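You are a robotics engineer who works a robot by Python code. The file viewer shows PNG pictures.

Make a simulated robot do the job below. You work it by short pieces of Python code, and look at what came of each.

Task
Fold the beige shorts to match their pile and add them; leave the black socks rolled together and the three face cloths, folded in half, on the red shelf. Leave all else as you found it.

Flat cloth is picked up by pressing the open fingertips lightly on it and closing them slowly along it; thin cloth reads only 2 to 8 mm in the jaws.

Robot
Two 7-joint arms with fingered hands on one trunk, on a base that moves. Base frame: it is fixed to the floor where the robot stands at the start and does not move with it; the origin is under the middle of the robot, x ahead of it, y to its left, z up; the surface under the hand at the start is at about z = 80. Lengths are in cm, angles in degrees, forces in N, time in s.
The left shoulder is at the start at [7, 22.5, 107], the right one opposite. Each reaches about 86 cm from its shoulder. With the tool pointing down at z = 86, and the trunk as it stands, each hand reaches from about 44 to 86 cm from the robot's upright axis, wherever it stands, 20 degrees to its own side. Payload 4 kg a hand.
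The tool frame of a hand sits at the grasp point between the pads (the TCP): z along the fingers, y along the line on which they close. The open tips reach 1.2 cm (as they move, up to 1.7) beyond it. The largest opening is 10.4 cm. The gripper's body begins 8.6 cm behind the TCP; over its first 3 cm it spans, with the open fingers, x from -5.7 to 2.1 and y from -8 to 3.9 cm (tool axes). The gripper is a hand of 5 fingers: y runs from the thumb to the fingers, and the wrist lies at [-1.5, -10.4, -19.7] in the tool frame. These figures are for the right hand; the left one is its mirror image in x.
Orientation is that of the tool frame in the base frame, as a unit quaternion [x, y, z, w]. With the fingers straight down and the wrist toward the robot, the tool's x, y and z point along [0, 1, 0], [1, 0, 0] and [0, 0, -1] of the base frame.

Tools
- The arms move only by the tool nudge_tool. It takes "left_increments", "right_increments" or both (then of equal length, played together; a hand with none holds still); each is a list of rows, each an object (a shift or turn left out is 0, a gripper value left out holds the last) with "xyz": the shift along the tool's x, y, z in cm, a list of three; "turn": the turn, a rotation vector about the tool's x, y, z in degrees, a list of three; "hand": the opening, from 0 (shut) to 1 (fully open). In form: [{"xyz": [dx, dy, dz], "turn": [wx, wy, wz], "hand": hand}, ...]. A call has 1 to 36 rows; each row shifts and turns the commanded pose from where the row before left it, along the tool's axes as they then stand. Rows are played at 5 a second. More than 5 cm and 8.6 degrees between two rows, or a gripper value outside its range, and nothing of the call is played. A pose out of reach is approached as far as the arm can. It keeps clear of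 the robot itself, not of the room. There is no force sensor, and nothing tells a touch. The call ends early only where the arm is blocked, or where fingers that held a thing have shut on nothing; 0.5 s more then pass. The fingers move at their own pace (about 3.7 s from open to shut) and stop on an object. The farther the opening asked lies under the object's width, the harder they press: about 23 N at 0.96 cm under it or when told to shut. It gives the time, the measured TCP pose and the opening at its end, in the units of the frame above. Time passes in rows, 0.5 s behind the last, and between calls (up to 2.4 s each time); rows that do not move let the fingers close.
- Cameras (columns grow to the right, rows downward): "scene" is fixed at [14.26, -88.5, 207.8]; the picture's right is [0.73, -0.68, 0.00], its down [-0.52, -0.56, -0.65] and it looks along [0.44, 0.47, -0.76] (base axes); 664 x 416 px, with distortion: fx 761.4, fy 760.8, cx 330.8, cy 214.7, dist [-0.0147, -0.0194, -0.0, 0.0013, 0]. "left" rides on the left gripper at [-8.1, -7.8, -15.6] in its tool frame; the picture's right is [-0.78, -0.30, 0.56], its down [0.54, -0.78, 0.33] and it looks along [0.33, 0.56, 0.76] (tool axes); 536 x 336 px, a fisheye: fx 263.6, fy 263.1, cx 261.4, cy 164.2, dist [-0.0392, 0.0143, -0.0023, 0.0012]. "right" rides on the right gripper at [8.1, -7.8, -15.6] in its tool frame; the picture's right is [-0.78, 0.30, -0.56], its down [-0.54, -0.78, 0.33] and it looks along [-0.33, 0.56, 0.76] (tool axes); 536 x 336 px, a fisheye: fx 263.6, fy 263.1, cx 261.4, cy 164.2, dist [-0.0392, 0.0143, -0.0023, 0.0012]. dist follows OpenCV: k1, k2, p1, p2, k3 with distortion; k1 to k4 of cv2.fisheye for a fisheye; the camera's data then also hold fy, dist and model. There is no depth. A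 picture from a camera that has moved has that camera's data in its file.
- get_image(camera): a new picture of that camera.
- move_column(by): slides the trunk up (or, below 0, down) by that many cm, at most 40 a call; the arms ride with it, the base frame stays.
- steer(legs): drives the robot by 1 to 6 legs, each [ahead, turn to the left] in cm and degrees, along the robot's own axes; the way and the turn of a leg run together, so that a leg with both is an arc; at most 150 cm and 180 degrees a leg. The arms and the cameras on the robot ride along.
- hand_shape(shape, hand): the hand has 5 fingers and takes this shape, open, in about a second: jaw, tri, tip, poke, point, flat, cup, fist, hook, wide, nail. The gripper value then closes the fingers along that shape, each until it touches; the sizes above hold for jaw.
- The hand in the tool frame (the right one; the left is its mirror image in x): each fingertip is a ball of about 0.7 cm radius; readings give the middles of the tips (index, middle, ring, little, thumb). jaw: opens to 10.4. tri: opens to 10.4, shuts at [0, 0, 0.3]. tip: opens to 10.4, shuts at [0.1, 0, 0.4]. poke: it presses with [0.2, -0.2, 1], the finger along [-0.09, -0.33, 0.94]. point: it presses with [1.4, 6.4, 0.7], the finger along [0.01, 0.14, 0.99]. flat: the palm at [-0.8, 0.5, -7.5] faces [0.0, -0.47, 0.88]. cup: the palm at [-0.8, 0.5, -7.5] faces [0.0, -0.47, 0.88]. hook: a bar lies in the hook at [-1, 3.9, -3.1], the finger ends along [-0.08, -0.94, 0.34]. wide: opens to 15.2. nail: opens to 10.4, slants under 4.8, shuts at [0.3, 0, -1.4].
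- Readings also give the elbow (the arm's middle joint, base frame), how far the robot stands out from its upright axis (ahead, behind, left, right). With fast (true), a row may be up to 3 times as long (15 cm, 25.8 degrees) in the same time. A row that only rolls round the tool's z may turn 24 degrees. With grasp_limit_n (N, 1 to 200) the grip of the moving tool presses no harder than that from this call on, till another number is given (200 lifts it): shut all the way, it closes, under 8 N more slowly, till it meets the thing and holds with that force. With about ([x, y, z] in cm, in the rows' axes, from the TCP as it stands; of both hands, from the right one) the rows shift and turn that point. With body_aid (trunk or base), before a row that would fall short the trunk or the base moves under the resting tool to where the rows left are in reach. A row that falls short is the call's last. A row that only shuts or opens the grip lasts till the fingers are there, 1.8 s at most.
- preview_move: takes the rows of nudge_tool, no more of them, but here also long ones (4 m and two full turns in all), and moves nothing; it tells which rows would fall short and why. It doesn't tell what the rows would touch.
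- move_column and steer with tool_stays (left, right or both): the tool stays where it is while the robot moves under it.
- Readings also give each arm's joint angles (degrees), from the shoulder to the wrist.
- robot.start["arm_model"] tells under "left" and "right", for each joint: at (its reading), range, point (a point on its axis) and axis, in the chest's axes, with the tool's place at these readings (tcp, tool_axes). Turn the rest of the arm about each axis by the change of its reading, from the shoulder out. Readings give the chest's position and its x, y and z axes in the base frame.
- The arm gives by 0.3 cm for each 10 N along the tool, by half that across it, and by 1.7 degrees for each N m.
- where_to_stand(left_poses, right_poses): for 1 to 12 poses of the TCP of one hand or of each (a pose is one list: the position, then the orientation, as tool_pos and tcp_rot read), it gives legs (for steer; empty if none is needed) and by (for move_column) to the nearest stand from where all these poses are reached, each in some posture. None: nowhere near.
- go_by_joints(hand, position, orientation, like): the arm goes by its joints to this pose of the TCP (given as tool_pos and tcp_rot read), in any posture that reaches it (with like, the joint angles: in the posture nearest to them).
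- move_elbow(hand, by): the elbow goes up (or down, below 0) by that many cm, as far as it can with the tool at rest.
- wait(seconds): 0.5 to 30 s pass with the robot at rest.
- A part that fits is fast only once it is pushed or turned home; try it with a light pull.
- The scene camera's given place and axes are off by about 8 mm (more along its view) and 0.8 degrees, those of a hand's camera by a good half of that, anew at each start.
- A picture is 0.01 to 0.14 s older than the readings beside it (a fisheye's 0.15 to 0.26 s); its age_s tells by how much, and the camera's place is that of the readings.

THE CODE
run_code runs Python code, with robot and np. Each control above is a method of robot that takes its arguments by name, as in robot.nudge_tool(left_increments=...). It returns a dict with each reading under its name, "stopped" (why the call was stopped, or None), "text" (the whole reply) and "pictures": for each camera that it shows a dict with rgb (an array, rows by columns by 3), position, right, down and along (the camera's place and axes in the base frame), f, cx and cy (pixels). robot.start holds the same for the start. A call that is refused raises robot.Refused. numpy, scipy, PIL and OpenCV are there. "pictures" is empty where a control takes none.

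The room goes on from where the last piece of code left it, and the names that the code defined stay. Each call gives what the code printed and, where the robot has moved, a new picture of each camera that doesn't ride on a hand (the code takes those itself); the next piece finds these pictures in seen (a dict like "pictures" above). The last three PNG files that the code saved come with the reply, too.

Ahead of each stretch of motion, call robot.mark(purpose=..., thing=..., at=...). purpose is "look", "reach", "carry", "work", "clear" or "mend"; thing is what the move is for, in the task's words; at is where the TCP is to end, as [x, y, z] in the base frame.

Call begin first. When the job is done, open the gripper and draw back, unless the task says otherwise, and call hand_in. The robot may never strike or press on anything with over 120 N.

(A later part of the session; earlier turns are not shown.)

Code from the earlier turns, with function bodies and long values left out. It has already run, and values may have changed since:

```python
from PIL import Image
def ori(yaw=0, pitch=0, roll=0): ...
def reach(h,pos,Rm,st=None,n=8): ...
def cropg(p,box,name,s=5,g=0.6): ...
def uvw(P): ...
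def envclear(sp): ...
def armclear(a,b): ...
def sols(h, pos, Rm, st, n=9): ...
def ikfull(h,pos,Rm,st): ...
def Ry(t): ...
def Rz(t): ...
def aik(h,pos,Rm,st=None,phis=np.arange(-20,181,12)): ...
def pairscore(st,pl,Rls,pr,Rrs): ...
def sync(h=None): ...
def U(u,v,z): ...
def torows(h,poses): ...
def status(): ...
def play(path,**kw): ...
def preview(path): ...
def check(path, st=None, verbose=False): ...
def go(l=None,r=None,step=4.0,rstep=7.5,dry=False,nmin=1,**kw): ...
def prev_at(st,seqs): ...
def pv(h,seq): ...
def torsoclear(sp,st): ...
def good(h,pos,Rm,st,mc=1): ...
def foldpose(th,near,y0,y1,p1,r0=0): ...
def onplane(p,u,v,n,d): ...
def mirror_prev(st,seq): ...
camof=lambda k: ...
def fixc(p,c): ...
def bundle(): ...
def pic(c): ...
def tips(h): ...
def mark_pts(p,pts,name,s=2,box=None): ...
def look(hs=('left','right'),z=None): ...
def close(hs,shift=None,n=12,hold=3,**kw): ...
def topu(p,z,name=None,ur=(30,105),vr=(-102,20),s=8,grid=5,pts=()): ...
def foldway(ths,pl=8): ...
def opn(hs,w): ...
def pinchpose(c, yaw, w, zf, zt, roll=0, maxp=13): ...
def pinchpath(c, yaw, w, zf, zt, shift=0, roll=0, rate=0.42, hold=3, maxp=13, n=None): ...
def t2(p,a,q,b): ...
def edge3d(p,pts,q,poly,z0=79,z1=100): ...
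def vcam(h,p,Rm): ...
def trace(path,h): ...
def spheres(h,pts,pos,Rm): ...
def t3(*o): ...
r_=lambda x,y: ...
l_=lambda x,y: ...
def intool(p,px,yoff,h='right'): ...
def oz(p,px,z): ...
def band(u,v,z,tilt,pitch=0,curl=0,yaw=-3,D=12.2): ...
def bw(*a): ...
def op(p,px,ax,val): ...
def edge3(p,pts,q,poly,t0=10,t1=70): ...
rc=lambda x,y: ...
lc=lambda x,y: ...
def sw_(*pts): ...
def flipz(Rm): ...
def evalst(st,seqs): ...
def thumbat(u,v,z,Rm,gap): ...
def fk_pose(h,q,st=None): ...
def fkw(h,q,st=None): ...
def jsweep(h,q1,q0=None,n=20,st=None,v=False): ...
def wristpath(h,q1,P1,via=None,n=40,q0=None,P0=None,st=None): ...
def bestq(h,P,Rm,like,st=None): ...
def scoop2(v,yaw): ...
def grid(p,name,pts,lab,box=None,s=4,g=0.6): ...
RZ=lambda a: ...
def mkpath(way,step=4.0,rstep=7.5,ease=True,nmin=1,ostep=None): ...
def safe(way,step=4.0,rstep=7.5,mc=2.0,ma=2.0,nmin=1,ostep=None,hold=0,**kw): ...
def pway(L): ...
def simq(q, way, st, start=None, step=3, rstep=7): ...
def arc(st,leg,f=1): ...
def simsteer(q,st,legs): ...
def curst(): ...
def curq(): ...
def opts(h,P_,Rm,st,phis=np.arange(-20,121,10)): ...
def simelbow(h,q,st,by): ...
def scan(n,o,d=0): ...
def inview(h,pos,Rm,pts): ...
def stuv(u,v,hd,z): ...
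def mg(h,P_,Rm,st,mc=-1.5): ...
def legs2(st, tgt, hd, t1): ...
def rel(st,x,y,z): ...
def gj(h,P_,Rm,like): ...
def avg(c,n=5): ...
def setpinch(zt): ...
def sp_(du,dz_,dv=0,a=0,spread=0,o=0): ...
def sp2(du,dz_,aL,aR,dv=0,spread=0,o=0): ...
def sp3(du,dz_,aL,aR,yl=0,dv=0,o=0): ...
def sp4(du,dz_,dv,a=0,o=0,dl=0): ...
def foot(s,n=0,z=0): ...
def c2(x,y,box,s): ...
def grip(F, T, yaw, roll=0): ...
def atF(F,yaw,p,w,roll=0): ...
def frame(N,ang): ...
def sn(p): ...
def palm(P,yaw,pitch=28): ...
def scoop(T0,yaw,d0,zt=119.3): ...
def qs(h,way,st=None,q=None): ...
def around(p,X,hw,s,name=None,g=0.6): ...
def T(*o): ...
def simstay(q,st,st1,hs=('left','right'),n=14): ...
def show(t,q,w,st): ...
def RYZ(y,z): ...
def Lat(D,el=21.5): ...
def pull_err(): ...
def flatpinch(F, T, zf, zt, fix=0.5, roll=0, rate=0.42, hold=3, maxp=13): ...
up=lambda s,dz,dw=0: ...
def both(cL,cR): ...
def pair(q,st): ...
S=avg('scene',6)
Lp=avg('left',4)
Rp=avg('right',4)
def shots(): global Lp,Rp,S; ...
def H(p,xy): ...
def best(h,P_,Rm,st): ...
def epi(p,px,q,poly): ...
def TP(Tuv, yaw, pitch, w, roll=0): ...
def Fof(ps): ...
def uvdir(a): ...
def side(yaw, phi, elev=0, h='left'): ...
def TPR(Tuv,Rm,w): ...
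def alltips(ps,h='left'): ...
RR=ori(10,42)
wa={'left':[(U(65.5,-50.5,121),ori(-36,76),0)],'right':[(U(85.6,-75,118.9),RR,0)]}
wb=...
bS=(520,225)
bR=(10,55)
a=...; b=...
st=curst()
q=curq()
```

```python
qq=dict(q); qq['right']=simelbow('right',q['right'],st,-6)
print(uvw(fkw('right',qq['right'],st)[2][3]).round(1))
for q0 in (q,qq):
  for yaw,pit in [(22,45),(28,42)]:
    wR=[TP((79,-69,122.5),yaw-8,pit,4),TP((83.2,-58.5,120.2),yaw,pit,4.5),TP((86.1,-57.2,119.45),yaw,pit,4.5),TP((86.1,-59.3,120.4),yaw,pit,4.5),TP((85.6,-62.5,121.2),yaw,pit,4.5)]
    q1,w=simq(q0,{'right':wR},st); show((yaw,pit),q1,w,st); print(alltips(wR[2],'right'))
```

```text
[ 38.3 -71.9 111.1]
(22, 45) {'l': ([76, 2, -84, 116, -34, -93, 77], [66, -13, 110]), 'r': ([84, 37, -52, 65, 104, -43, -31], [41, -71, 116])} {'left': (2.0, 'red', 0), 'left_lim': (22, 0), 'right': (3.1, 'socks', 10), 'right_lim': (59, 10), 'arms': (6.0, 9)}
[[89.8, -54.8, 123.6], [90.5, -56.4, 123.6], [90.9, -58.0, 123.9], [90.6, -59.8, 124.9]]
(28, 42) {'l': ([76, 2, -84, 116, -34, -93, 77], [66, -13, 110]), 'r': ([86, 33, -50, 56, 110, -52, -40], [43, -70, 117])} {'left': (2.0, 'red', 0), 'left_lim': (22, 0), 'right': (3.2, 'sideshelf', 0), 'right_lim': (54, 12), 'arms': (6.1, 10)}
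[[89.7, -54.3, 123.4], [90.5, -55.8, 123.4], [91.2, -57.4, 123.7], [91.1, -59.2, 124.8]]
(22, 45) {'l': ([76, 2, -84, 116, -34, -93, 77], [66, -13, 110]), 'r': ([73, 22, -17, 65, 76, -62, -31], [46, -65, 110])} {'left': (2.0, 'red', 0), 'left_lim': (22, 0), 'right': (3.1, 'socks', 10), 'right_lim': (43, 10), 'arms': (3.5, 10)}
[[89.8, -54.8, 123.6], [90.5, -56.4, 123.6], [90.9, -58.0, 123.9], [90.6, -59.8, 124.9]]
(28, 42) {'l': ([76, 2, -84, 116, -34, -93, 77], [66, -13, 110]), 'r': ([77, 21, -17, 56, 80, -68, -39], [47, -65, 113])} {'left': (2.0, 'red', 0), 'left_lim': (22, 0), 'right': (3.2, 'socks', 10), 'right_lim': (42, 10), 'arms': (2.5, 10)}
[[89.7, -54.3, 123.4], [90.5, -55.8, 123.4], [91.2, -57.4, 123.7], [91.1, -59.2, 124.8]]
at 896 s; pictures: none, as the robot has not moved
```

```python
yaw,pit=22,45
wH=[TP((79,-69,122.5),yaw-8,pit,4),TP((83.2,-58.5,120.2),yaw,pit,4.5),TP((86.1,-57.2,119.45),yaw,pit,4.5),TP((86.1,-59.3,120.4),yaw,pit,4.5),TP((85.6,-62.5,121.2),yaw,pit,4.5),TP((80,-67,123),12,48,4.5)]
q1,w=simq(q,{'right':wH},st); show('H',q1,w,st)
for e in (0,-6,-10):
  qq=dict(q1)
  if e: qq['right']=simelbow('right',q1['right'],st,e)
  print('elbow',uvw(fkw('right',qq['right'],st)[2][3]).round(1))
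  for (ya,ph,el) in [(-40,20,25),(-30,15,25)]:
    Rm=side(ya,ph,el)
    wC={'left':[(U(65,-50.5,122),ori(-36,75),0),(U(64.5,-50.5,124),ori(-36,73),0),(U(64.5,-50.5,125),ori(-36,72),0),(U(64.5,-50.5,125),ori(-36,72),0)],
        'right':[(U(68,-72,124),ori(-5,58),4.5),(U(59,-72,117),ori(-20,80),4.5),TPR((63,-66,104.5),Rm,4.5),TPR((69.5,-71,109),Rm,4.5)]}
    q2,w=simq(qq,wC,st); show((e,ya),q2,w,st); print(pair(q2,st))
```

```text
H {'l': ([76, 2, -84, 116, -34, -93, 77], [66, -13, 110]), 'r': ([83, 51, -54, 81, 95, -35, -13], [34, -75, 116])} {'left': (2.0, 'red', 0), 'left_lim': (22, 0), 'right': (3.1, 'socks', 10), 'right_lim': (59, 9), 'arms': (6.1, 8)}
elbow [ 33.9 -74.9 116.2]
(0, -40) {'l': ([80, 0, -77, 117, -25, -95, 71], [66, -15, 113]), 'r': ([40, 44, -61, 92, -92, -94, 135], [30, -70, 99])} {'left': (0.0, 'red', 13), 'left_lim': (20, 8), 'right': (-2.4, 'sideshelf', 8), 'right_lim': (12, 8), 'arms': (7.2, 7)}
(np.float64(13.0), np.int64(14), np.int64(0), array([ 44., -48., 122.]), array([ 23., -50., 114.]), np.float64(2.8), np.float64(7.0))
(0, -30) {'l': ([80, 0, -77, 117, -25, -95, 71], [66, -15, 113]), 'r': ([39, 49, -61, 93, -94, -88, 142], [28, -72, 100])} {'left': (0.0, 'red', 13), 'left_lim': (20, 8), 'right': (-2.6, 'sideshelf', 8), 'right_lim': (11, 9), 'arms': (7.2, 8)}
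(np.float64(13.3), np.int64(14), np.int64(0), array([ 44., -48., 122.]), array([ 23., -50., 114.]), np.float64(2.8), np.float64(7.0))
elbow [ 38.2 -71.7 110.1]
(-6, -40) {'l': ([80, 0, -77, 117, -25, -95, 71], [66, -15, 113]), 'r': ([17, -9, 15, 92, 7, 47, -3], [34, -44, 87])} {'left': (0.0, 'red', 13), 'left_lim': (20, 8), 'right': (-1.5, 'pink', 15), 'right_lim': (11, 15), 'arms': (7.2, 7)}
(np.float64(13.4), np.int64(14), np.int64(0), array([ 44., -48., 122.]), array([ 24., -44., 112.]), np.float64(2.8), np.float64(7.0))
(-6, -30) {'l': ([80, 0, -77, 117, -25, -95, 71], [66, -15, 113]), 'r': ([14, 0, 10, 93, 10, 44, 3], [31, -48, 86])} {'left': (0.0, 'red', 13), 'left_lim': (20, 8), 'right': (-2.7, 'pink', 16), 'right_lim': (11, 9), 'arms': (7.2, 8)}
(np.float64(13.9), np.int64(14), np.int64(0), array([ 44., -48., 122.]), array([ 23., -45., 111.]), np.float64(2.8), np.float64(7.0))
elbow [ 44.4 -65.  106.2]
(-10, -40) {'l': ([80, 0, -77, 117, -25, -95, 71], [66, -15, 113]), 'r': ([16, 15, -11, 92, 49, 59, -31], [29, -56, 88])} {'left': (0.0, 'red', 13), 'left_lim': (20, 8), 'right': (-2.0, 'pink', 16), 'right_lim': (12, 8), 'arms': (5.5, 0)}
(np.float64(14.0), np.int64(14), np.int64(0), array([ 44., -48., 122.]), array([ 23., -47., 112.]), np.float64(2.8), np.float64(7.0))
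(-10, -30) {'l': ([80, 0, -77, 117, -25, -95, 71], [66, -15, 113]), 'r': ([15, 23, -13, 93, 49, 56, -24], [26, -59, 89])} {'left': (0.0, 'red', 13), 'left_lim': (20, 8), 'right': (-1.5, 'pink', 15), 'right_lim': (11, 9), 'arms': (5.4, 0)}
(np.float64(14.3), np.int64(14), np.int64(0), array([ 44., -48., 122.]), array([ 22., -47., 112.]), np.float64(2.8), np.float64(7.0))
at 896 s; pictures: none, as the robot has not moved
```

```python
rng=np.random.default_rng(1); out=[]
qe={e:(q1 if e==0 else {**q1,'right':simelbow('right',q1['right'],st,e)}) for e in (0,-2,-3,-4)}
Rm=side(-40,20,25)
for i in range(70):
    e=int(rng.choice(list(qe)))
    a=(rng.uniform(68,76),rng.uniform(-72,-66),rng.uniform(122,125),rng.uniform(-35,0),rng.uniform(50,80))
    b=(rng.uniform(60,63),rng.uniform(-74,-66),rng.uniform(116,121),rng.uniform(-45,-20),rng.uniform(70,95))
    wC={'right':[(U(*a[:3]),ori(*a[3:]),4.5),(U(*b[:3]),ori(*b[3:]),4.5),TPR((63,-66.5,104.5),Rm,4.5),TPR((69.5,-71,109),Rm,4.5)]}
    q2,w=simq(qe[e],wC,st)
    sc=min(w['right'][0],w['arms'][0]-1,w['right_lim'][0]/3)-(5 if 'right_un' in w else 0)
    out.append((round(sc,1),e,np.round(a).tolist(),np.round(b).tolist(),q2['right'].round().tolist(),w['right'],w['arms'],w['right_lim']))
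out.sort(key=lambda x:-x[0])
for o in out[:8]: print(o)
```

```text
(-0.1, -2, [76.0, -70.0, 124.0, -33.0, 55.0], [61.0, -70.0, 119.0, -33.0, 81.0], [32.0, 40.0, -49.0, 92.0, -99.0, -87.0, 135.0], (-0.1, 'pink', 17), (0.9, 7), (6, 11))
(-0.1, -2, [71.0, -70.0, 124.0, -22.0, 53.0], [61.0, -71.0, 120.0, -37.0, 87.0], [32.0, 40.0, -49.0, 92.0, -99.0, -87.0, 135.0], (-0.1, 'pink', 15), (3.7, 8), (8, 9))
(-0.2, 0, [72.0, -66.0, 125.0, -10.0, 66.0], [61.0, -73.0, 121.0, -32.0, 73.0], [24.0, 33.0, -34.0, 92.0, -109.0, -77.0, 138.0], (-0.2, 'pink', 15), (3.6, 9), (8, 8))
(-0.2, -4, [69.0, -67.0, 122.0, -22.0, 60.0], [62.0, -73.0, 118.0, -45.0, 77.0], [22.0, 29.0, -29.0, 92.0, -113.0, -73.0, 139.0], (-0.2, 'pink', 15), (2.7, 6), (8, 7))
(-0.2, -2, [74.0, -67.0, 125.0, -3.0, 53.0], [61.0, -70.0, 120.0, -35.0, 77.0], [26.0, 35.0, -38.0, 92.0, -106.0, -80.0, 137.0], (-0.2, 'pink', 14), (2.0, 7), (5, 8))
(-0.2, -4, [70.0, -71.0, 122.0, -32.0, 52.0], [60.0, -67.0, 119.0, -42.0, 83.0], [28.0, 37.0, -42.0, 92.0, -103.0, -83.0, 136.0], (-0.2, 'pink', 16), (1.4, 10), (2, 10))
(-0.2, 0, [70.0, -71.0, 123.0, -7.0, 57.0], [63.0, -68.0, 117.0, -29.0, 90.0], [24.0, 33.0, -34.0, 92.0, -109.0, -77.0, 138.0], (-0.2, 'pink', 14), (4.0, 8), (12, 8))
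(-0.3, 0, [74.0, -68.0, 123.0, -8.0, 51.0], [61.0, -71.0, 118.0, -42.0, 76.0], [40.0, 44.0, -61.0, 92.0, -93.0, -94.0, 135.0], (-0.3, 'pink', 15), (2.8, 8), (6, 8))
at 896 s; pictures: none, as the robot has not moved
```

```python
out=[]; Rm=side(-40,22,17)
for i in range(60):
    e=int(rng.choice([0,0,-2]))
    a=(rng.uniform(68,74),rng.uniform(-74,-68),rng.uniform(122,125),rng.uniform(-20,5),rng.uniform(50,75))
    b=(rng.uniform(61,64),rng.uniform(-76,-69),rng.uniform(116,121),rng.uniform(-35,-15),rng.uniform(75,95))
    wC={'right':[(U(*a[:3]),ori(*a[3:]),4.5),(U(*b[:3]),ori(*b[3:]),4.5),TPR((61.5,-68,106.5),Rm,4.5),TPR((65,-68,105.5),Rm,4.5),TPR((69.5,-71,109),Rm,4.5)]}
    q2,w=simq(qe[e],wC,st)
    sc=min(w['right'][0],w['arms'][0]-1,w['right_lim'][0]/3)-(5 if 'right_un' in w else 0)
    out.append((round(sc,1),e,np.round(a).tolist(),np.round(b).tolist(),q2['right'].round().tolist(),w['right'],w['arms'],w['right_lim']))
out.sort(key=lambda x:-x[0])
for o in out[:8]: print(o)
```

```text
(2.0, 0, [72.0, -68.0, 123.0, -16.0, 51.0], [63.0, -75.0, 119.0, -24.0, 90.0], [35.0, 44.0, -54.0, 99.0, -87.0, -87.0, 129.0], (2.0, 'sideshelf', 2), (5.6, 4), (19, 6))
(1.8, 0, [70.0, -74.0, 122.0, -13.0, 58.0], [62.0, -74.0, 118.0, -26.0, 82.0], [21.0, 32.0, -30.0, 99.0, -101.0, -70.0, 131.0], (1.8, 'pink', 15), (7.3, 8), (17, 8))
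(1.7, 0, [74.0, -72.0, 123.0, 5.0, 73.0], [63.0, -76.0, 119.0, -30.0, 79.0], [32.0, 43.0, -50.0, 99.0, 91.0, 85.0, -51.0], (1.7, 'sideshelf', 7), (7.9, 9), (17, 9))
(1.5, 0, [71.0, -70.0, 125.0, -14.0, 60.0], [62.0, -76.0, 119.0, -22.0, 95.0], [22.0, 34.0, -33.0, 99.0, -100.0, -72.0, 130.0], (1.5, 'pile', 18), (7.9, 6), (21, 6))
(1.5, 0, [73.0, -74.0, 125.0, -12.0, 55.0], [62.0, -73.0, 121.0, -20.0, 84.0], [23.0, 34.0, -33.0, 99.0, -99.0, -73.0, 130.0], (1.5, 'pile', 18), (6.2, 9), (16, 9))
(1.4, 0, [69.0, -69.0, 124.0, -15.0, 67.0], [61.0, -71.0, 119.0, -35.0, 85.0], [20.0, 30.0, -28.0, 99.0, -103.0, -68.0, 131.0], (1.4, 'pink', 15), (3.7, 7), (10, 7))
(1.3, 0, [70.0, -69.0, 123.0, -11.0, 55.0], [64.0, -70.0, 118.0, -30.0, 94.0], [29.0, 40.0, -44.0, 99.0, -93.0, -81.0, 129.0], (1.3, 'pile', 17), (5.1, 7), (16, 7))
(1.3, 0, [69.0, -73.0, 124.0, -13.0, 55.0], [62.0, -76.0, 118.0, -34.0, 80.0], [38.0, 45.0, -58.0, 99.0, -85.0, -90.0, 130.0], (1.3, 'sideshelf', 7), (7.5, 8), (16, 8))
at 896 s; pictures: none, as the robot has not moved
```

```python
robot.mark(purpose='work',thing='brown face cloth',at=wH[4][0].round(1).tolist())
safe({'right':wH[:2]},step=2.6,rstep=6,mc=1.5,ostep=0.5)
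safe({'right':wH[2:]},step=1.1,rstep=5,mc=1.5)
shots()
Image.fromarray(Rp['rgb']).resize((1072,672),Image.BICUBIC).save('r.png')
cropg(S,(420,120,664,380),'s.png',4,0.8)
```

```text
(11, {'left': (1.9, 'red', 0), 'right': (3.4, 'sideshelf', 0), 'arms': (6.2, 10)}, {'left': [66.0, -17.0, 110.0], 'right': [35.0, -74.0, 115.0]})
left [ 62.67 -53.92 121.01] err [-0.05 -0.01  0.01] 0.2 w 0.04 elbow [65.8, -16.7, 110.1] q [76.0, 2.0, -84.0, 116.0, -34.0, -93.0, 77.0]
right [ 81.78 -62.08 122.56] err [0.   0.03 0.03] 0.2 w 4.41 elbow [34.8, -74.5, 115.6] q [83.0, 42.0, -57.0, 79.0, 98.0, -37.0, -18.0]
base [21.02, -21.96, -22.4] chest [21.27, -21.97, 117.58] t 898.6
(17, {'left': (2.0, 'red', 0), 'right': (3.1, 'socks', 4), 'arms': (5.8, 1)}, {'left': [66.0, -17.0, 110.0], 'right': [30.0, -77.0, 116.0]})
left [ 62.69 -53.93 121.01] err [-0.03 -0.02  0.01] 0.2 w 0.04 elbow [65.8, -16.7, 110.1] q [76.0, 2.0, -84.0, 116.0, -34.0, -93.0, 77.0]
right [ 78.08 -70.81 125.4 ] err [-0.03 -0.03 -0.03] 0.6 w 4.41 elbow [29.9, -76.7, 116.2] q [83.0, 52.0, -55.0, 82.0, 96.0, -35.0, -14.0]
base [21.02, -21.96, -22.4] chest [21.29, -21.98, 117.55] t 902.5
at 902 s; pictures: scene, r.png, s.png
```

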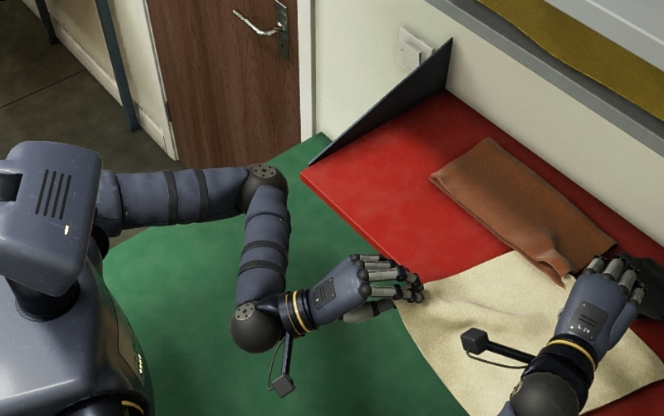

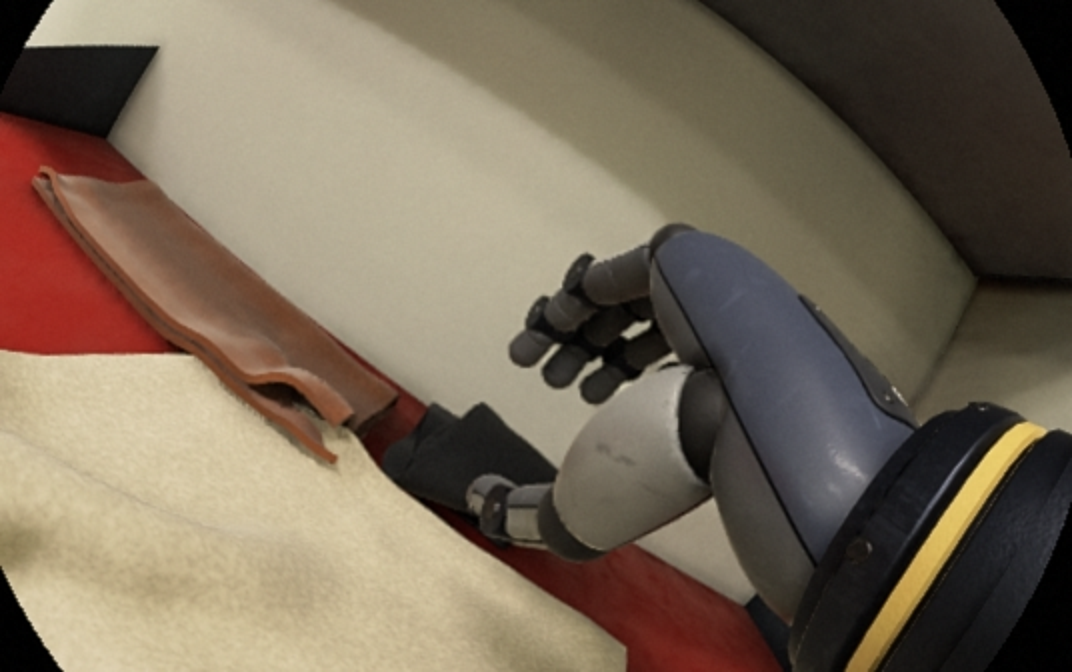

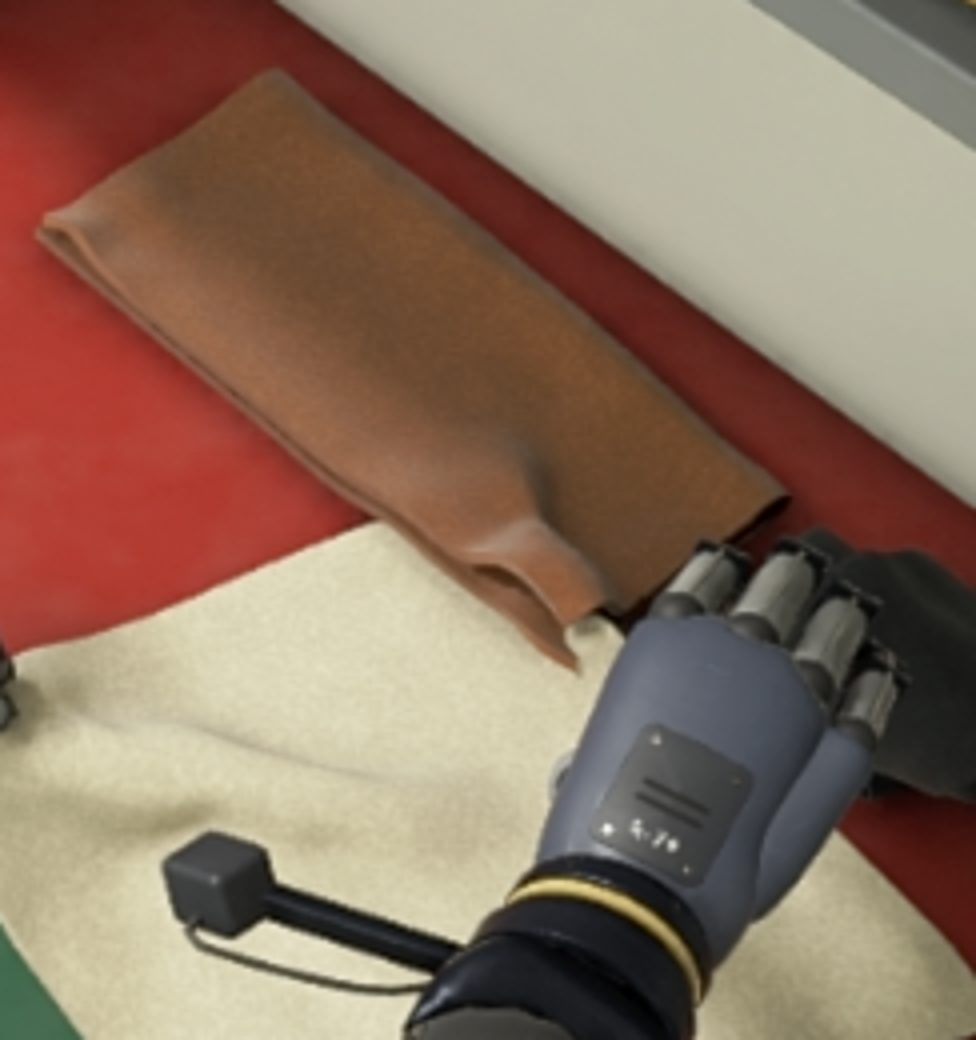

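```python
st=curst(); q=curq(); Rm=side(-40,22,17); out=[]
for a,b in [((72,-68,123.5,-16,51),(63,-75,119,-24,90)),((72,-69,123.5,-14,53),(62.5,-75,119,-25,86)),((71,-71,123.5,-14,56),(62,-74.5,118.5,-26,84)),((70,-74,123,-13,58),(62,-74,118,-26,82))]:
    wC={'right':[(U(*a[:3]),ori(*a[3:]),4.5),(U(*b[:3]),ori(*b[3:]),4.5),TPR((61.5,-68.5,107),Rm,4.5)]}
    q2,w=simq(q,wC,st); show('C',q2,w,st); out.append(wC)
    q3,w=simq(q2,{'right':[TPR((65,-68,105.5),Rm,4.5),TPR((69.5,-71,109),Rm,4.5)]},st); show('   in',q3,w,st)
```

```text
C {'l': ([76, 2, -84, 116, -34, -93, 77], [66, -13, 110]), 'r': ([26, 53, -57, 113, -90, -97, 126], [23, -72, 99])} {'left': (2.0, 'red', 0), 'left_lim': (22, 0), 'right': (2.1, 'sideshelf', 2), 'right_lim': (18, 7), 'arms': (5.2, 4)}
   in {'l': ([76, 2, -84, 116, -34, -93, 77], [66, -13, 110]), 'r': ([36, 45, -56, 99, -86, -89, 129], [29, -70, 98])} {'left': (2.0, 'red', 0), 'left_lim': (22, 0), 'right': (2.0, 'pile', 1), 'right_lim': (18, 0), 'arms': (12.9, 4)}
C {'l': ([76, 2, -84, 116, -34, -93, 77], [66, -13, 110]), 'r': ([24, 52, -55, 113, -91, -96, 126], [22, -71, 98])} {'left': (2.0, 'red', 0), 'left_lim': (22, 0), 'right': (1.9, 'sideshelf', 7), 'right_lim': (18, 7), 'arms': (6.9, 3)}
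   in {'l': ([76, 2, -84, 116, -34, -93, 77], [66, -13, 110]), 'r': ([35, 44, -53, 99, -87, -87, 129], [28, -70, 98])} {'left': (2.0, 'red', 0), 'left_lim': (22, 0), 'right': (1.8, 'pile', 2), 'right_lim': (20, 0), 'arms': (13.0, 3)}
C {'l': ([76, 2, -84, 116, -34, -93, 77], [66, -13, 110]), 'r': ([22, 51, -51, 113, -92, -93, 126], [22, -71, 97])} {'left': (2.0, 'red', 0), 'left_lim': (22, 0), 'right': (1.5, 'sideshelf', 7), 'right_lim': (17, 7), 'arms': (7.2, 7)}
   in {'l': ([76, 2, -84, 116, -34, -93, 77], [66, -13, 110]), 'r': ([33, 43, -50, 99, -89, -85, 129], [28, -69, 97])} {'left': (2.0, 'red', 0), 'left_lim': (22, 0), 'right': (1.5, 'pile', 2), 'right_lim': (22, 0), 'arms': (13.0, 4)}
C {'l': ([76, 2, -84, 116, -34, -93, 77], [66, -13, 110]), 'r': ([14, 46, -41, 113, -96, -86, 127], [21, -68, 95])} {'left': (2.0, 'red', 0), 'left_lim': (22, 0), 'right': (1.4, 'sideshelf', 7), 'right_lim': (16, 8), 'arms': (7.2, 8)}
   in {'l': ([76, 2, -84, 116, -34, -93, 77], [66, -13, 110]), 'r': ([27, 39, -41, 99, -94, -79, 129], [27, -67, 95])} {'left': (2.0, 'red', 0), 'left_lim': (22, 0), 'right': (1.1, 'pile', 3), 'right_lim': (29, 0), 'arms': (13.2, 4)}
at 902 s; pictures: none, as the robot has not moved
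```

```python
wC=out[0]
robot.mark(purpose='reach',thing='cream face cloth',at=wC['right'][-1][0].round(1).tolist())
safe(wC,step=2.5,rstep=5.5,mc=1.7,hold=1)
shots()
Image.fromarray(Rp['rgb']).resize((1072,672),Image.BICUBIC).save('r.png')
Image.fromarray(Lp['rgb']).resize((1072,672),Image.BICUBIC).save('l.png')
```

```text
(20, {'left': (1.9, 'red', 0), 'right': (2.2, 'sideshelf', 10), 'arms': (5.3, 5)}, {'left': [66.0, -17.0, 110.0], 'right': [19.0, -73.0, 99.0]})
left [ 62.65 -53.92 121.02] err [-0.07 -0.01  0.02] 0.1 w 0.04 elbow [65.8, -16.7, 110.1] q [76.0, 2.0, -84.0, 116.0, -34.0, -93.0, 77.0]
right [ 56.17 -71.79 109.58] err [-0.03 -0.02 -0.03] 0.2 w 4.45 elbow [18.7, -72.7, 98.9] q [25.0, 53.0, -56.0, 114.0, -90.0, -97.0, 126.0]
base [21.02, -21.96, -22.4] chest [21.26, -21.96, 117.59] t 907.0
at 907 s; pictures: scene, r.png, l.png
```

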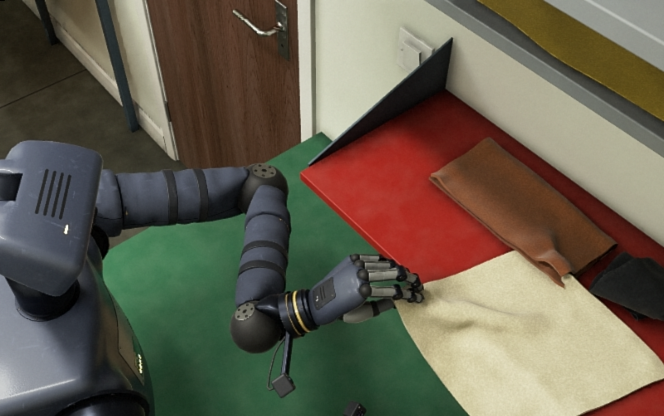

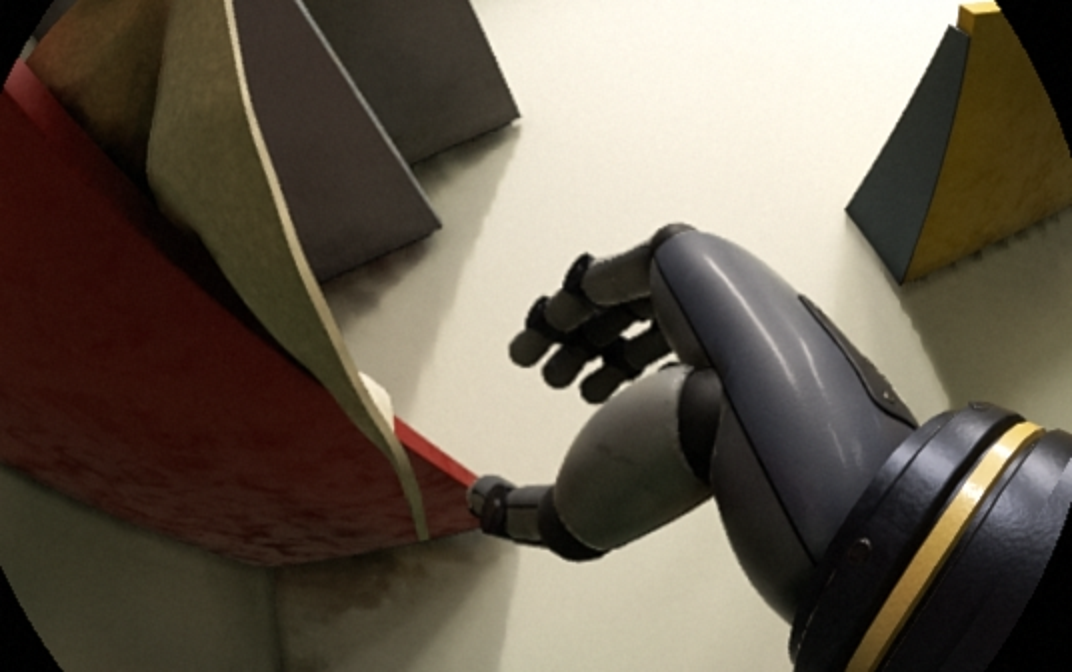

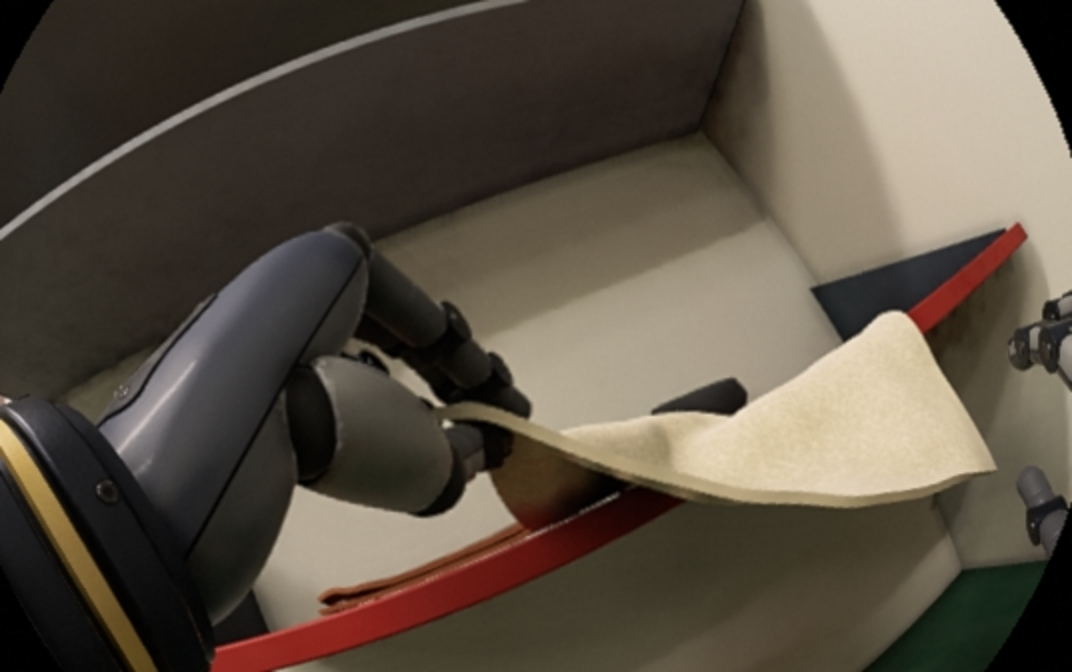

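```python
print('C3',t2(Lp,(996,468),Rp,(424,540)))
poly=[(424,540),(415,495),(398,450),(370,400),(335,340),(295,250),(262,150),(240,80),(228,0)]
for px in [(975,473),(950,481),(920,490),(870,499),(800,499),(720,490)]: print(px,epi(Lp,px,Rp,poly))
# right edge
polyR=[(424,540),(415,495),(398,450),(393,410),(385,390),(360,372)]
for px in [(980,440),(960,405),(940,365),(920,328)]: print('R',px,epi(Lp,px,Rp,polyR))
```

```text
C3 (array([ 65.5, -71.2, 106.9]), 0.13)
(975, 473) (array([ 63.9, -67.5, 108.7]), 0.01, array([404., 466.]))
(950, 481) (array([ 63.6, -65.2, 109.6]), 0.0, array([379., 416.]))
(920, 490) (array([ 63.4, -63.2, 110.5]), 0.01, array([348., 363.]))
(870, 499) (array([ 63.1, -60.5, 111.8]), 0.02, array([307., 278.]))
(800, 499) (array([ 62.8, -57.5, 113.6]), 0.0, array([268., 167.]))
(720, 490) (array([ 62.6, -55. , 115.4]), 0.01, array([239.,  74.]))
R (980, 440) (array([ 65.2, -70.5, 109.1]), 0.01, array([412., 487.]))
R (960, 405) (array([ 66.1, -71.2, 111.1]), 0.01, array([400., 455.]))
R (940, 365) (array([ 66.6, -72.1, 113.4]), 0.01, array([394., 421.]))
R (920, 328) (array([ 67.7, -73.4, 115.7]), 0.01, array([389., 399.]))
at 907 s; pictures: none, as the robot has not moved
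```

```python
wR=[TPR((63,-66.6,106.2),Rm,4.8),TPR((65.6,-67,106.9),Rm,4.8),TPR((67.1,-68.8,110),Rm,4.8)]
robot.mark(purpose='reach',thing='cream face cloth',at=wR[-1][0].round(1).tolist())
safe({'right':wR},step=1.2,rstep=5,mc=1.0,hold=1,ostep=0.5)
print([uvw(x).round(1).tolist() for x in tips('right')])
shots()
cropg(Rp,(150,110,350,310),'r.png',5,0.7); cropg(Lp,(380,130,536,310),'l.png',5,0.8)
```

```text
(9, {'left': (2.0, 'red', 0), 'right': (2.6, 'pile', 1), 'arms': (11.1, 8)}, {'left': [66.0, -17.0, 110.0], 'right': [23.0, -72.0, 98.0]})
left [ 62.67 -53.91 121.02] err [-0.05  0.    0.02] 0.2 w 0.04 elbow [65.8, -16.7, 110.1] q [76.0, 2.0, -84.0, 116.0, -34.0, -93.0, 77.0]
right [ 61.69 -72.47 112.81] err [-0.02 -0.09  0.07] 0.2 w 4.76 elbow [23.2, -72.1, 98.6] q [33.0, 47.0, -55.0, 108.0, -87.0, -90.0, 124.0]
base [21.02, -21.96, -22.4] chest [21.27, -21.96, 117.62] t 909.2
[[64.7, -69.2, 115.9], [63.8, -70.6, 115.3], [62.6, -71.6, 114.7], [60.8, -72.1, 113.9], [67.1, -68.9, 110.0]]
at 909 s; pictures: scene, r.png, l.png
```

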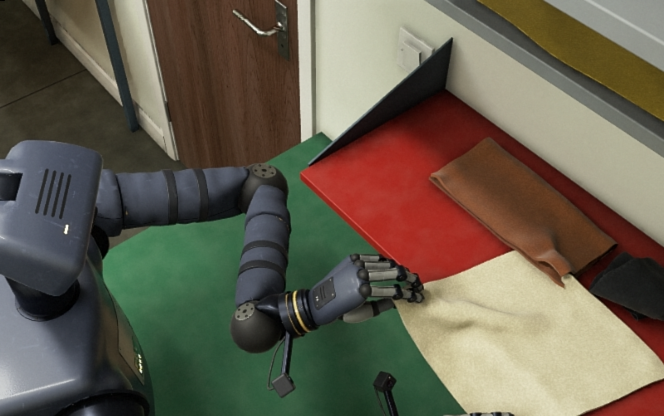

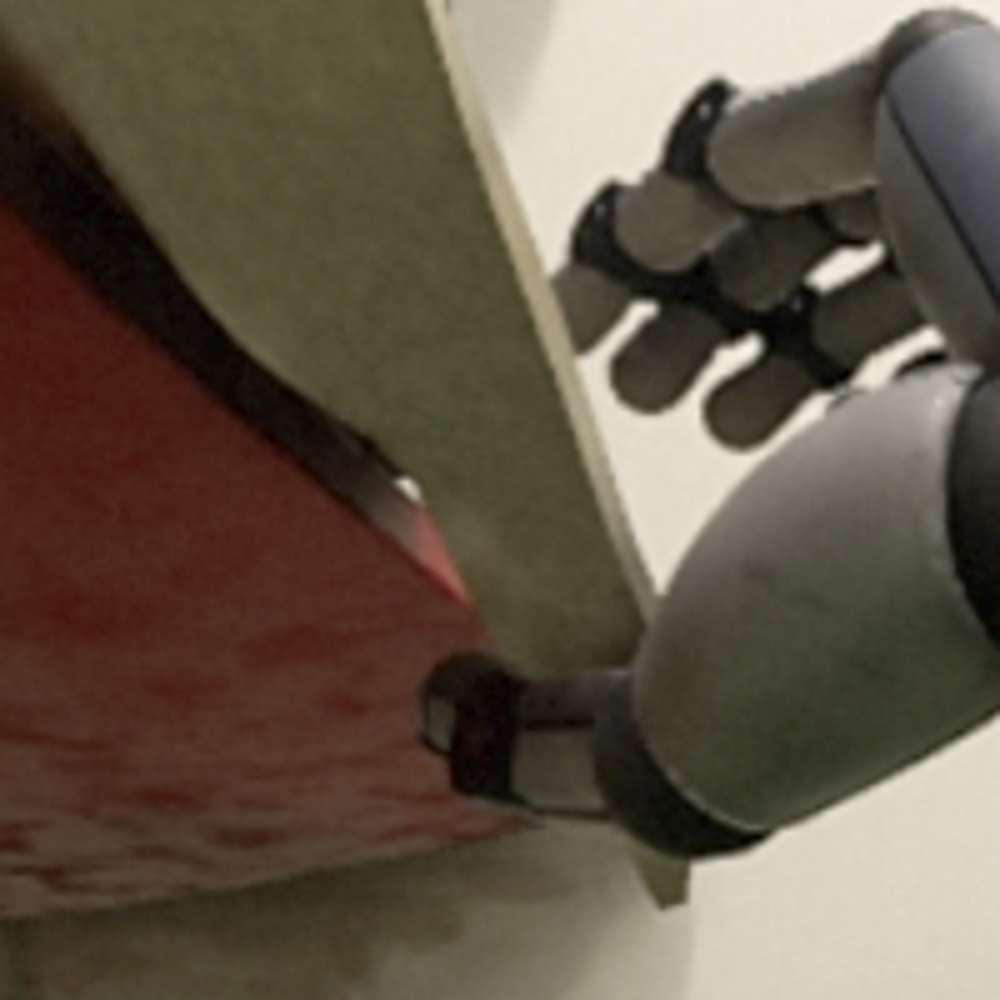

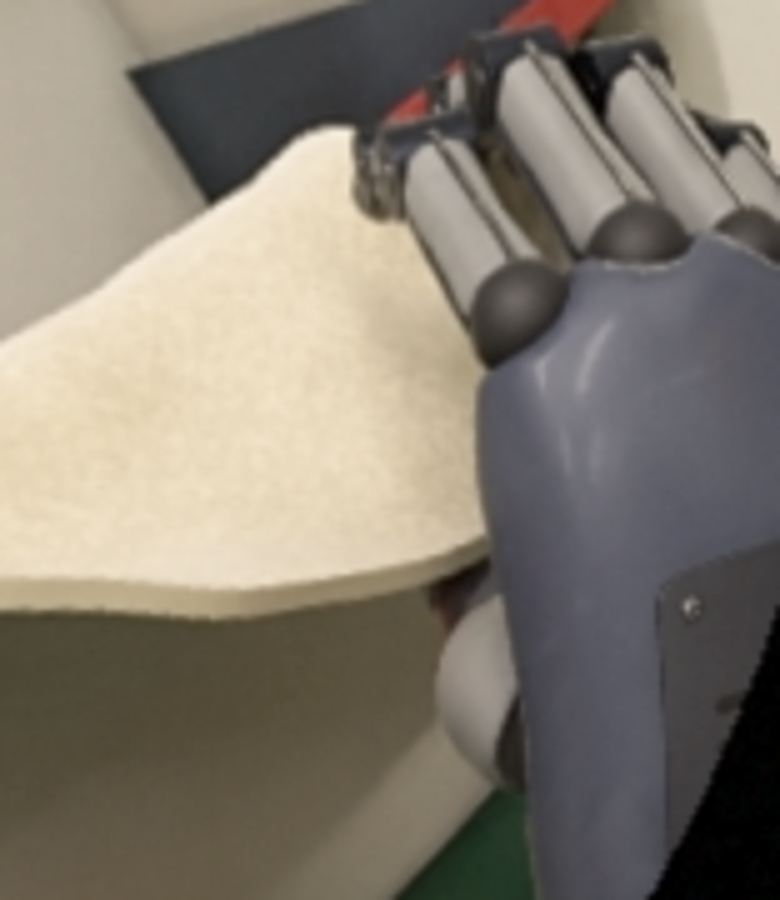

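```python
wR=[TPR((66.4,-68.8,110.2),Rm,3),TPR((65.9,-68.8,110.3),Rm,1.4),TPR((65.6,-68.8,110.4),Rm,0)]
robot.mark(purpose='reach',thing='cream face cloth',at=wR[-1][0].round(1).tolist())
safe({'right':wR},step=0.8,rstep=5,mc=1.0,hold=4,ostep=0.45)
print([uvw(x).round(1).tolist() for x in tips('right')])
shots()
cropg(Rp,(150,110,350,310),'r.png',5,0.7); cropg(Lp,(380,130,536,310),'l.png',5,0.8)
```

```text
(12, {'left': (1.9, 'red', 0), 'right': (3.0, 'pile', 10), 'arms': (11.2, 0)}, {'left': [66.0, -17.0, 110.0], 'right': [23.0, -72.0, 98.0]})
left [ 62.68 -53.91 121.02] err [-0.04  0.    0.02] 0.2 w 0.04 elbow [65.8, -16.7, 110.1] q [76.0, 2.0, -84.0, 116.0, -34.0, -93.0, 77.0]
right [ 61.26 -72.16 111.04] err [-0.04 -0.07  0.03] 0.2 w 0.0 elbow [22.9, -71.7, 98.0] q [32.0, 47.0, -55.0, 107.0, -88.0, -91.0, 126.0]
base [21.02, -21.96, -22.4] chest [21.27, -21.96, 117.62] t 913.5
[[65.5, -68.5, 112.1], [64.5, -70.1, 111.3], [63.6, -71.0, 110.0], [61.9, -71.4, 109.3], [65.7, -68.8, 110.5]]
at 914 s; pictures: scene, r.png, l.png
```

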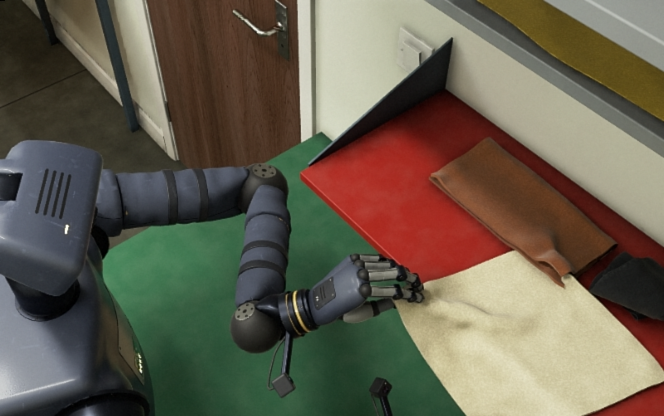

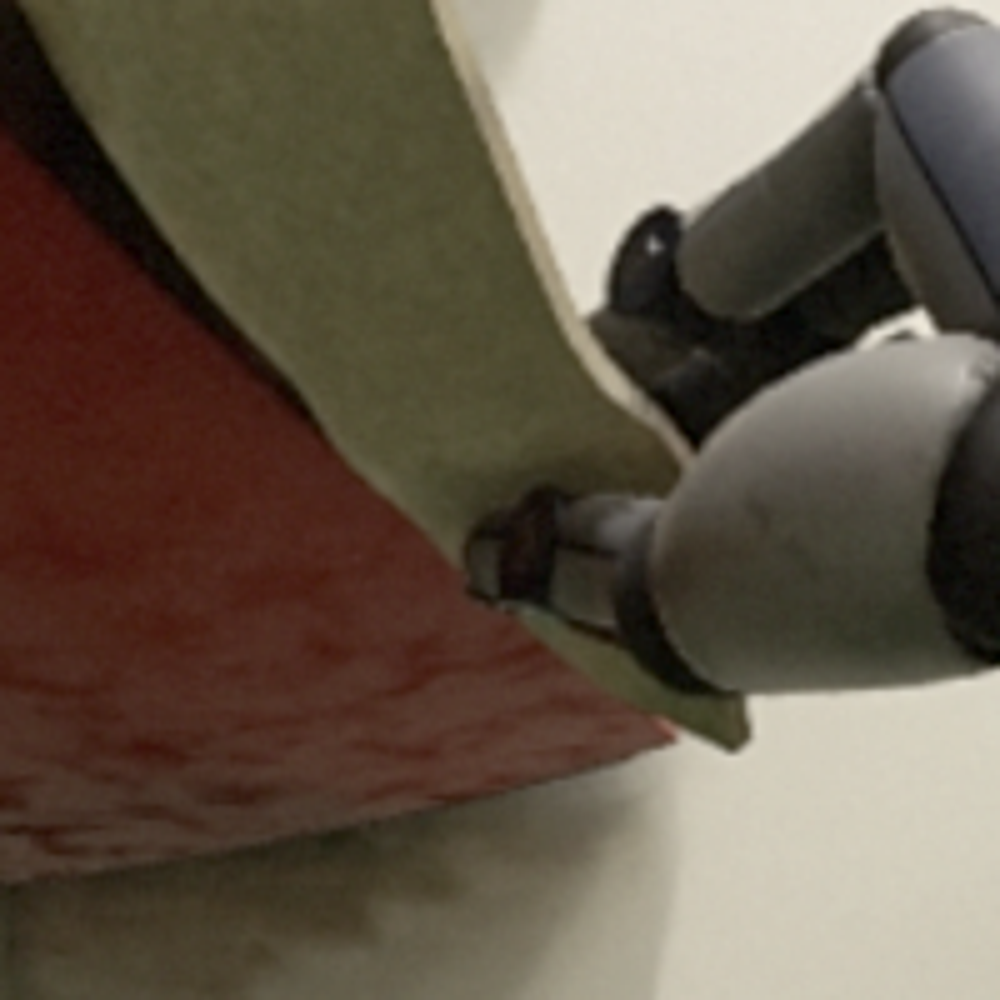

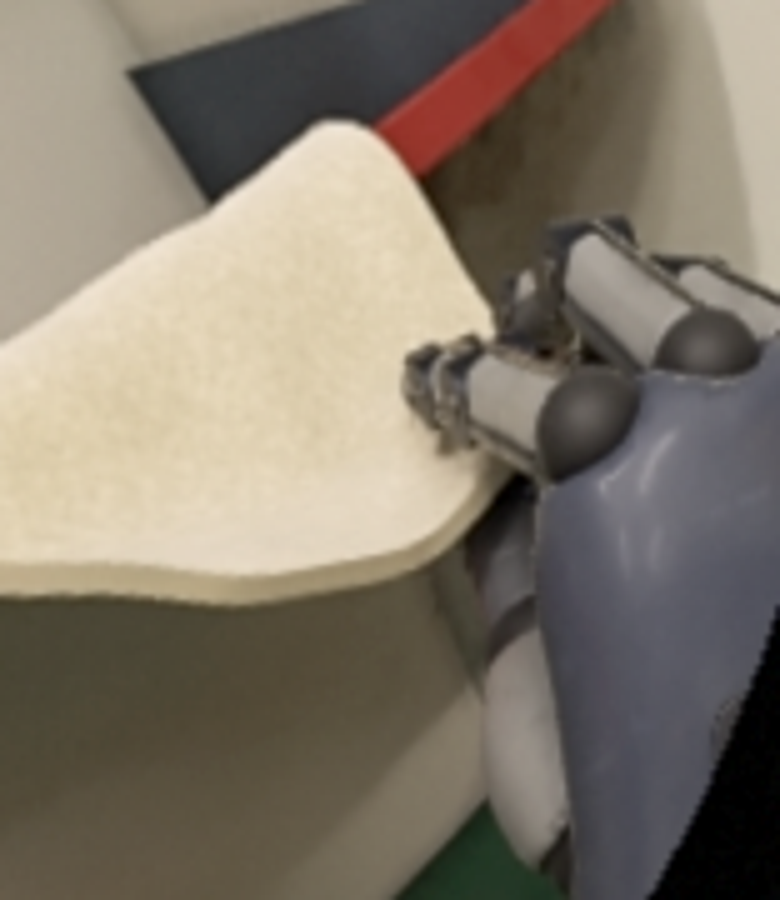

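```python
st=curst(); q=curq()
def flipways(yL=-34,yR=-15,pe=12):
    w1={'left':[(U(65.8,-50.5,121.5),ori(-35,75),0),(U(67.5,-50.8,123.5),ori(yL,70),0),(U(71,-51.5,126.5),ori(yL,62),0)],
        'right':[(U(63,-70.5,115),ori(-35,96),0),(U(63.5,-72,121.5),ori(-28,80),0),(U(68,-73.2,126.5),ori(-22,64),0)]}
    w2={'left':[(U(76,-52.6,128.5),ori(yL,46),0),(U(82,-53.7,126.5),ori(yL,28),0),(U(87,-54.4,122),ori(yL,pe),0)],
        'right':[(U(72.8,-74.4,128.3),ori(yR-3,46),0),(U(78.5,-75.5,126),ori(yR,28),0),(U(83.5,-76.2,121.3),ori(yR,pe),0)]}
    return w1,w2
for eL in (0,-5):
  qq=dict(q)
  if eL: qq['left']=simelbow('left',q['left'],st,eL)
  for dz0,dz in [(0,10),(6,4),(10,0)]:
    print('== eL',eL,dz0,dz)
    s0=(*st[:3],st[3]+dz0); q0,w=simstay(qq,st,s0); 
    if dz0: show('col0',q0,w,s0)
    w1,w2=flipways(); q1,w=simq(q0,w1,s0); show('1',q1,w,s0)
    s1=(*st[:3],s0[3]+dz); q2,w=simstay(q1,s0,s1); 
    if dz: show('col',q2,w,s1)
    q3,w=simq(q2,w2,s1); show('2',q3,w,s1)
```

```text
== eL 0 0 10
1 {'l': ([83, 1, -68, 107, -10, -89, 67], [67, -14, 114]), 'r': ([63, 76, -43, 121, 12, -42, 71], [19, -77, 115])} {'left': (-0.3, 'red', 9), 'left_lim': (22, 0), 'right': (2.3, 'sideshelf', 7), 'right_lim': (13, 6), 'arms': (4.1, 7)}
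col {'l': ([74, 4, -78, 109, -21, -88, 75], [66, -12, 119]), 'r': ([44, 78, -43, 123, -16, -40, 94], [17, -77, 123])} {'left': (-0.2, 'red', 0.08), 'right': (-6.3, 'sideshelf', 1.0)}
2 {'l': ([88, -9, -57, 49, 35, -74, 38], [64, -19, 128]), 'r': ([89, 39, -65, 59, 68, -62, 10], [40, -72, 128])} {'left': (1.6, 'red', 0), 'left_lim': (14, 8), 'right': (-6.7, 'sideshelf', 1), 'right_lim': (23, 0), 'arms': (4.2, 8)}
== eL 0 6 4
col0 {'l': ([71, 3, -90, 114, -41, -93, 82], [66, -12, 113]), 'r': ([28, 44, -58, 98, -93, -95, 132], [26, -69, 102])} {'left': (1.7, 'red', 0.62), 'right': (3.3, 'pile', 0.08)}
1 {'l': ([78, 3, -74, 109, -16, -89, 72], [67, -13, 117]), 'r': ([54, 79, -46, 123, -6, -40, 86], [17, -77, 120])} {'left': (0.7, 'red', 8), 'left_lim': (22, 0), 'right': (-3.2, 'sideshelf', 7), 'right_lim': (15, 6), 'arms': (4.1, 7)}
col {'l': ([74, 4, -78, 109, -21, -88, 75], [67, -12, 119]), 'r': ([47, 79, -46, 123, -17, -40, 95], [17, -77, 123])} {'left': (0.8, 'red', 0.08), 'right': (-6.5, 'sideshelf', 1.0)}
2 {'l': ([89, -9, -58, 49, 35, -74, 38], [65, -19, 128]), 'r': ([90, 39, -67, 59, 69, -61, 10], [40, -72, 128])} {'left': (1.7, 'red', 0), 'left_lim': (14, 8), 'right': (-6.9, 'sideshelf', 1), 'right_lim': (23, 0), 'arms': (4.2, 8)}
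== eL 0 10 0
col0 {'l': ([68, 4, -95, 112, -46, -93, 86], [65, -12, 115]), 'r': ([27, 41, -60, 92, -95, -98, 137], [27, -68, 105])} {'left': (1.7, 'red', 0.38), 'right': (3.4, 'pile', 0.08)}
1 {'l': ([75, 4, -79, 109, -20, -88, 76], [67, -12, 119]), 'r': ([48, 79, -48, 123, -17, -41, 96], [17, -77, 124])} {'left': (1.7, 'red', 7), 'left_lim': (22, 0), 'right': (-6.6, 'sideshelf', 8), 'right_lim': (17, 7), 'arms': (4.1, 7)}
2 {'l': ([89, -9, -58, 49, 36, -74, 39], [65, -19, 128]), 'r': ([90, 40, -68, 59, 70, -61, 11], [40, -72, 129])} {'left': (1.8, 'red', 0), 'left_lim': (14, 8), 'right': (-7.0, 'sideshelf', 1), 'right_lim': (23, 0), 'arms': (4.2, 8)}
== eL -5 0 10
1 {'l': ([74, -3, -60, 107, -16, -87, 57], [65, -16, 110]), 'r': ([63, 76, -43, 121, 12, -42, 71], [19, -77, 115])} {'left': (1.6, 'red', 9), 'left_lim': (20, 8), 'right': (2.3, 'sideshelf', 7), 'right_lim': (13, 6), 'arms': (4.1, 7)}
col {'l': ([64, 1, -70, 109, -27, -83, 65], [64, -13, 114]), 'r': ([44, 78, -43, 123, -16, -40, 94], [17, -77, 123])} {'left': (1.5, 'red', 0.15), 'right': (-6.3, 'sideshelf', 1.0)}
2 {'l': ([84, -12, -46, 49, 25, -77, 33], [64, -20, 126]), 'r': ([89, 39, -65, 59, 68, -62, 10], [40, -72, 128])} {'left': (0.3, 'red', 3), 'left_lim': (11, 8), 'right': (-6.7, 'sideshelf', 1), 'right_lim': (23, 0), 'arms': (4.2, 8)}
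== eL -5 6 4
col0 {'l': ([61, 3, -82, 114, -48, -85, 74], [64, -12, 108]), 'r': ([28, 44, -58, 98, -93, -95, 132], [26, -69, 102])} {'left': (5.7, 'red', 0.92), 'right': (3.3, 'pile', 0.08)}
1 {'l': ([69, 0, -66, 109, -22, -85, 62], [65, -14, 112]), 'r': ([54, 79, -46, 123, -6, -40, 86], [17, -77, 120])} {'left': (1.4, 'red', 9), 'left_lim': (23, 8), 'right': (-3.2, 'sideshelf', 7), 'right_lim': (15, 6), 'arms': (4.1, 7)}
col {'l': ([65, 2, -70, 109, -27, -84, 66], [64, -13, 114]), 'r': ([47, 79, -46, 123, -17, -40, 95], [17, -77, 123])} {'left': (1.5, 'red', 0.08), 'right': (-6.5, 'sideshelf', 1.0)}
2 {'l': ([85, -12, -47, 49, 26, -77, 34], [64, -20, 126]), 'r': ([90, 39, -67, 59, 69, -61, 10], [40, -72, 128])} {'left': (0.4, 'red', 3), 'left_lim': (11, 8), 'right': (-6.9, 'sideshelf', 1), 'right_lim': (23, 0), 'arms': (4.2, 8)}
== eL -5 10 0
col0 {'l': ([58, 4, -86, 112, -52, -85, 79], [63, -11, 110]), 'r': ([27, 41, -60, 92, -95, -98, 137], [27, -68, 105])} {'left': (5.6, 'red', 0.69), 'right': (3.4, 'pile', 0.08)}
1 {'l': ([65, 2, -71, 109, -26, -84, 66], [65, -13, 114]), 'r': ([48, 79, -48, 123, -17, -41, 96], [17, -77, 124])} {'left': (2.1, 'red', 9), 'left_lim': (25, 7), 'right': (-6.6, 'sideshelf', 8), 'right_lim': (17, 7), 'arms': (4.1, 7)}
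2 {'l': ([85, -12, -48, 49, 26, -76, 34], [64, -20, 126]), 'r': ([90, 40, -68, 59, 70, -61, 11], [40, -72, 129])} {'left': (0.4, 'red', 3), 'left_lim': (11, 8), 'right': (-7.0, 'sideshelf', 1), 'right_lim': (23, 0), 'arms': (4.2, 8)}
at 914 s; pictures: none, as the robot has not moved
```

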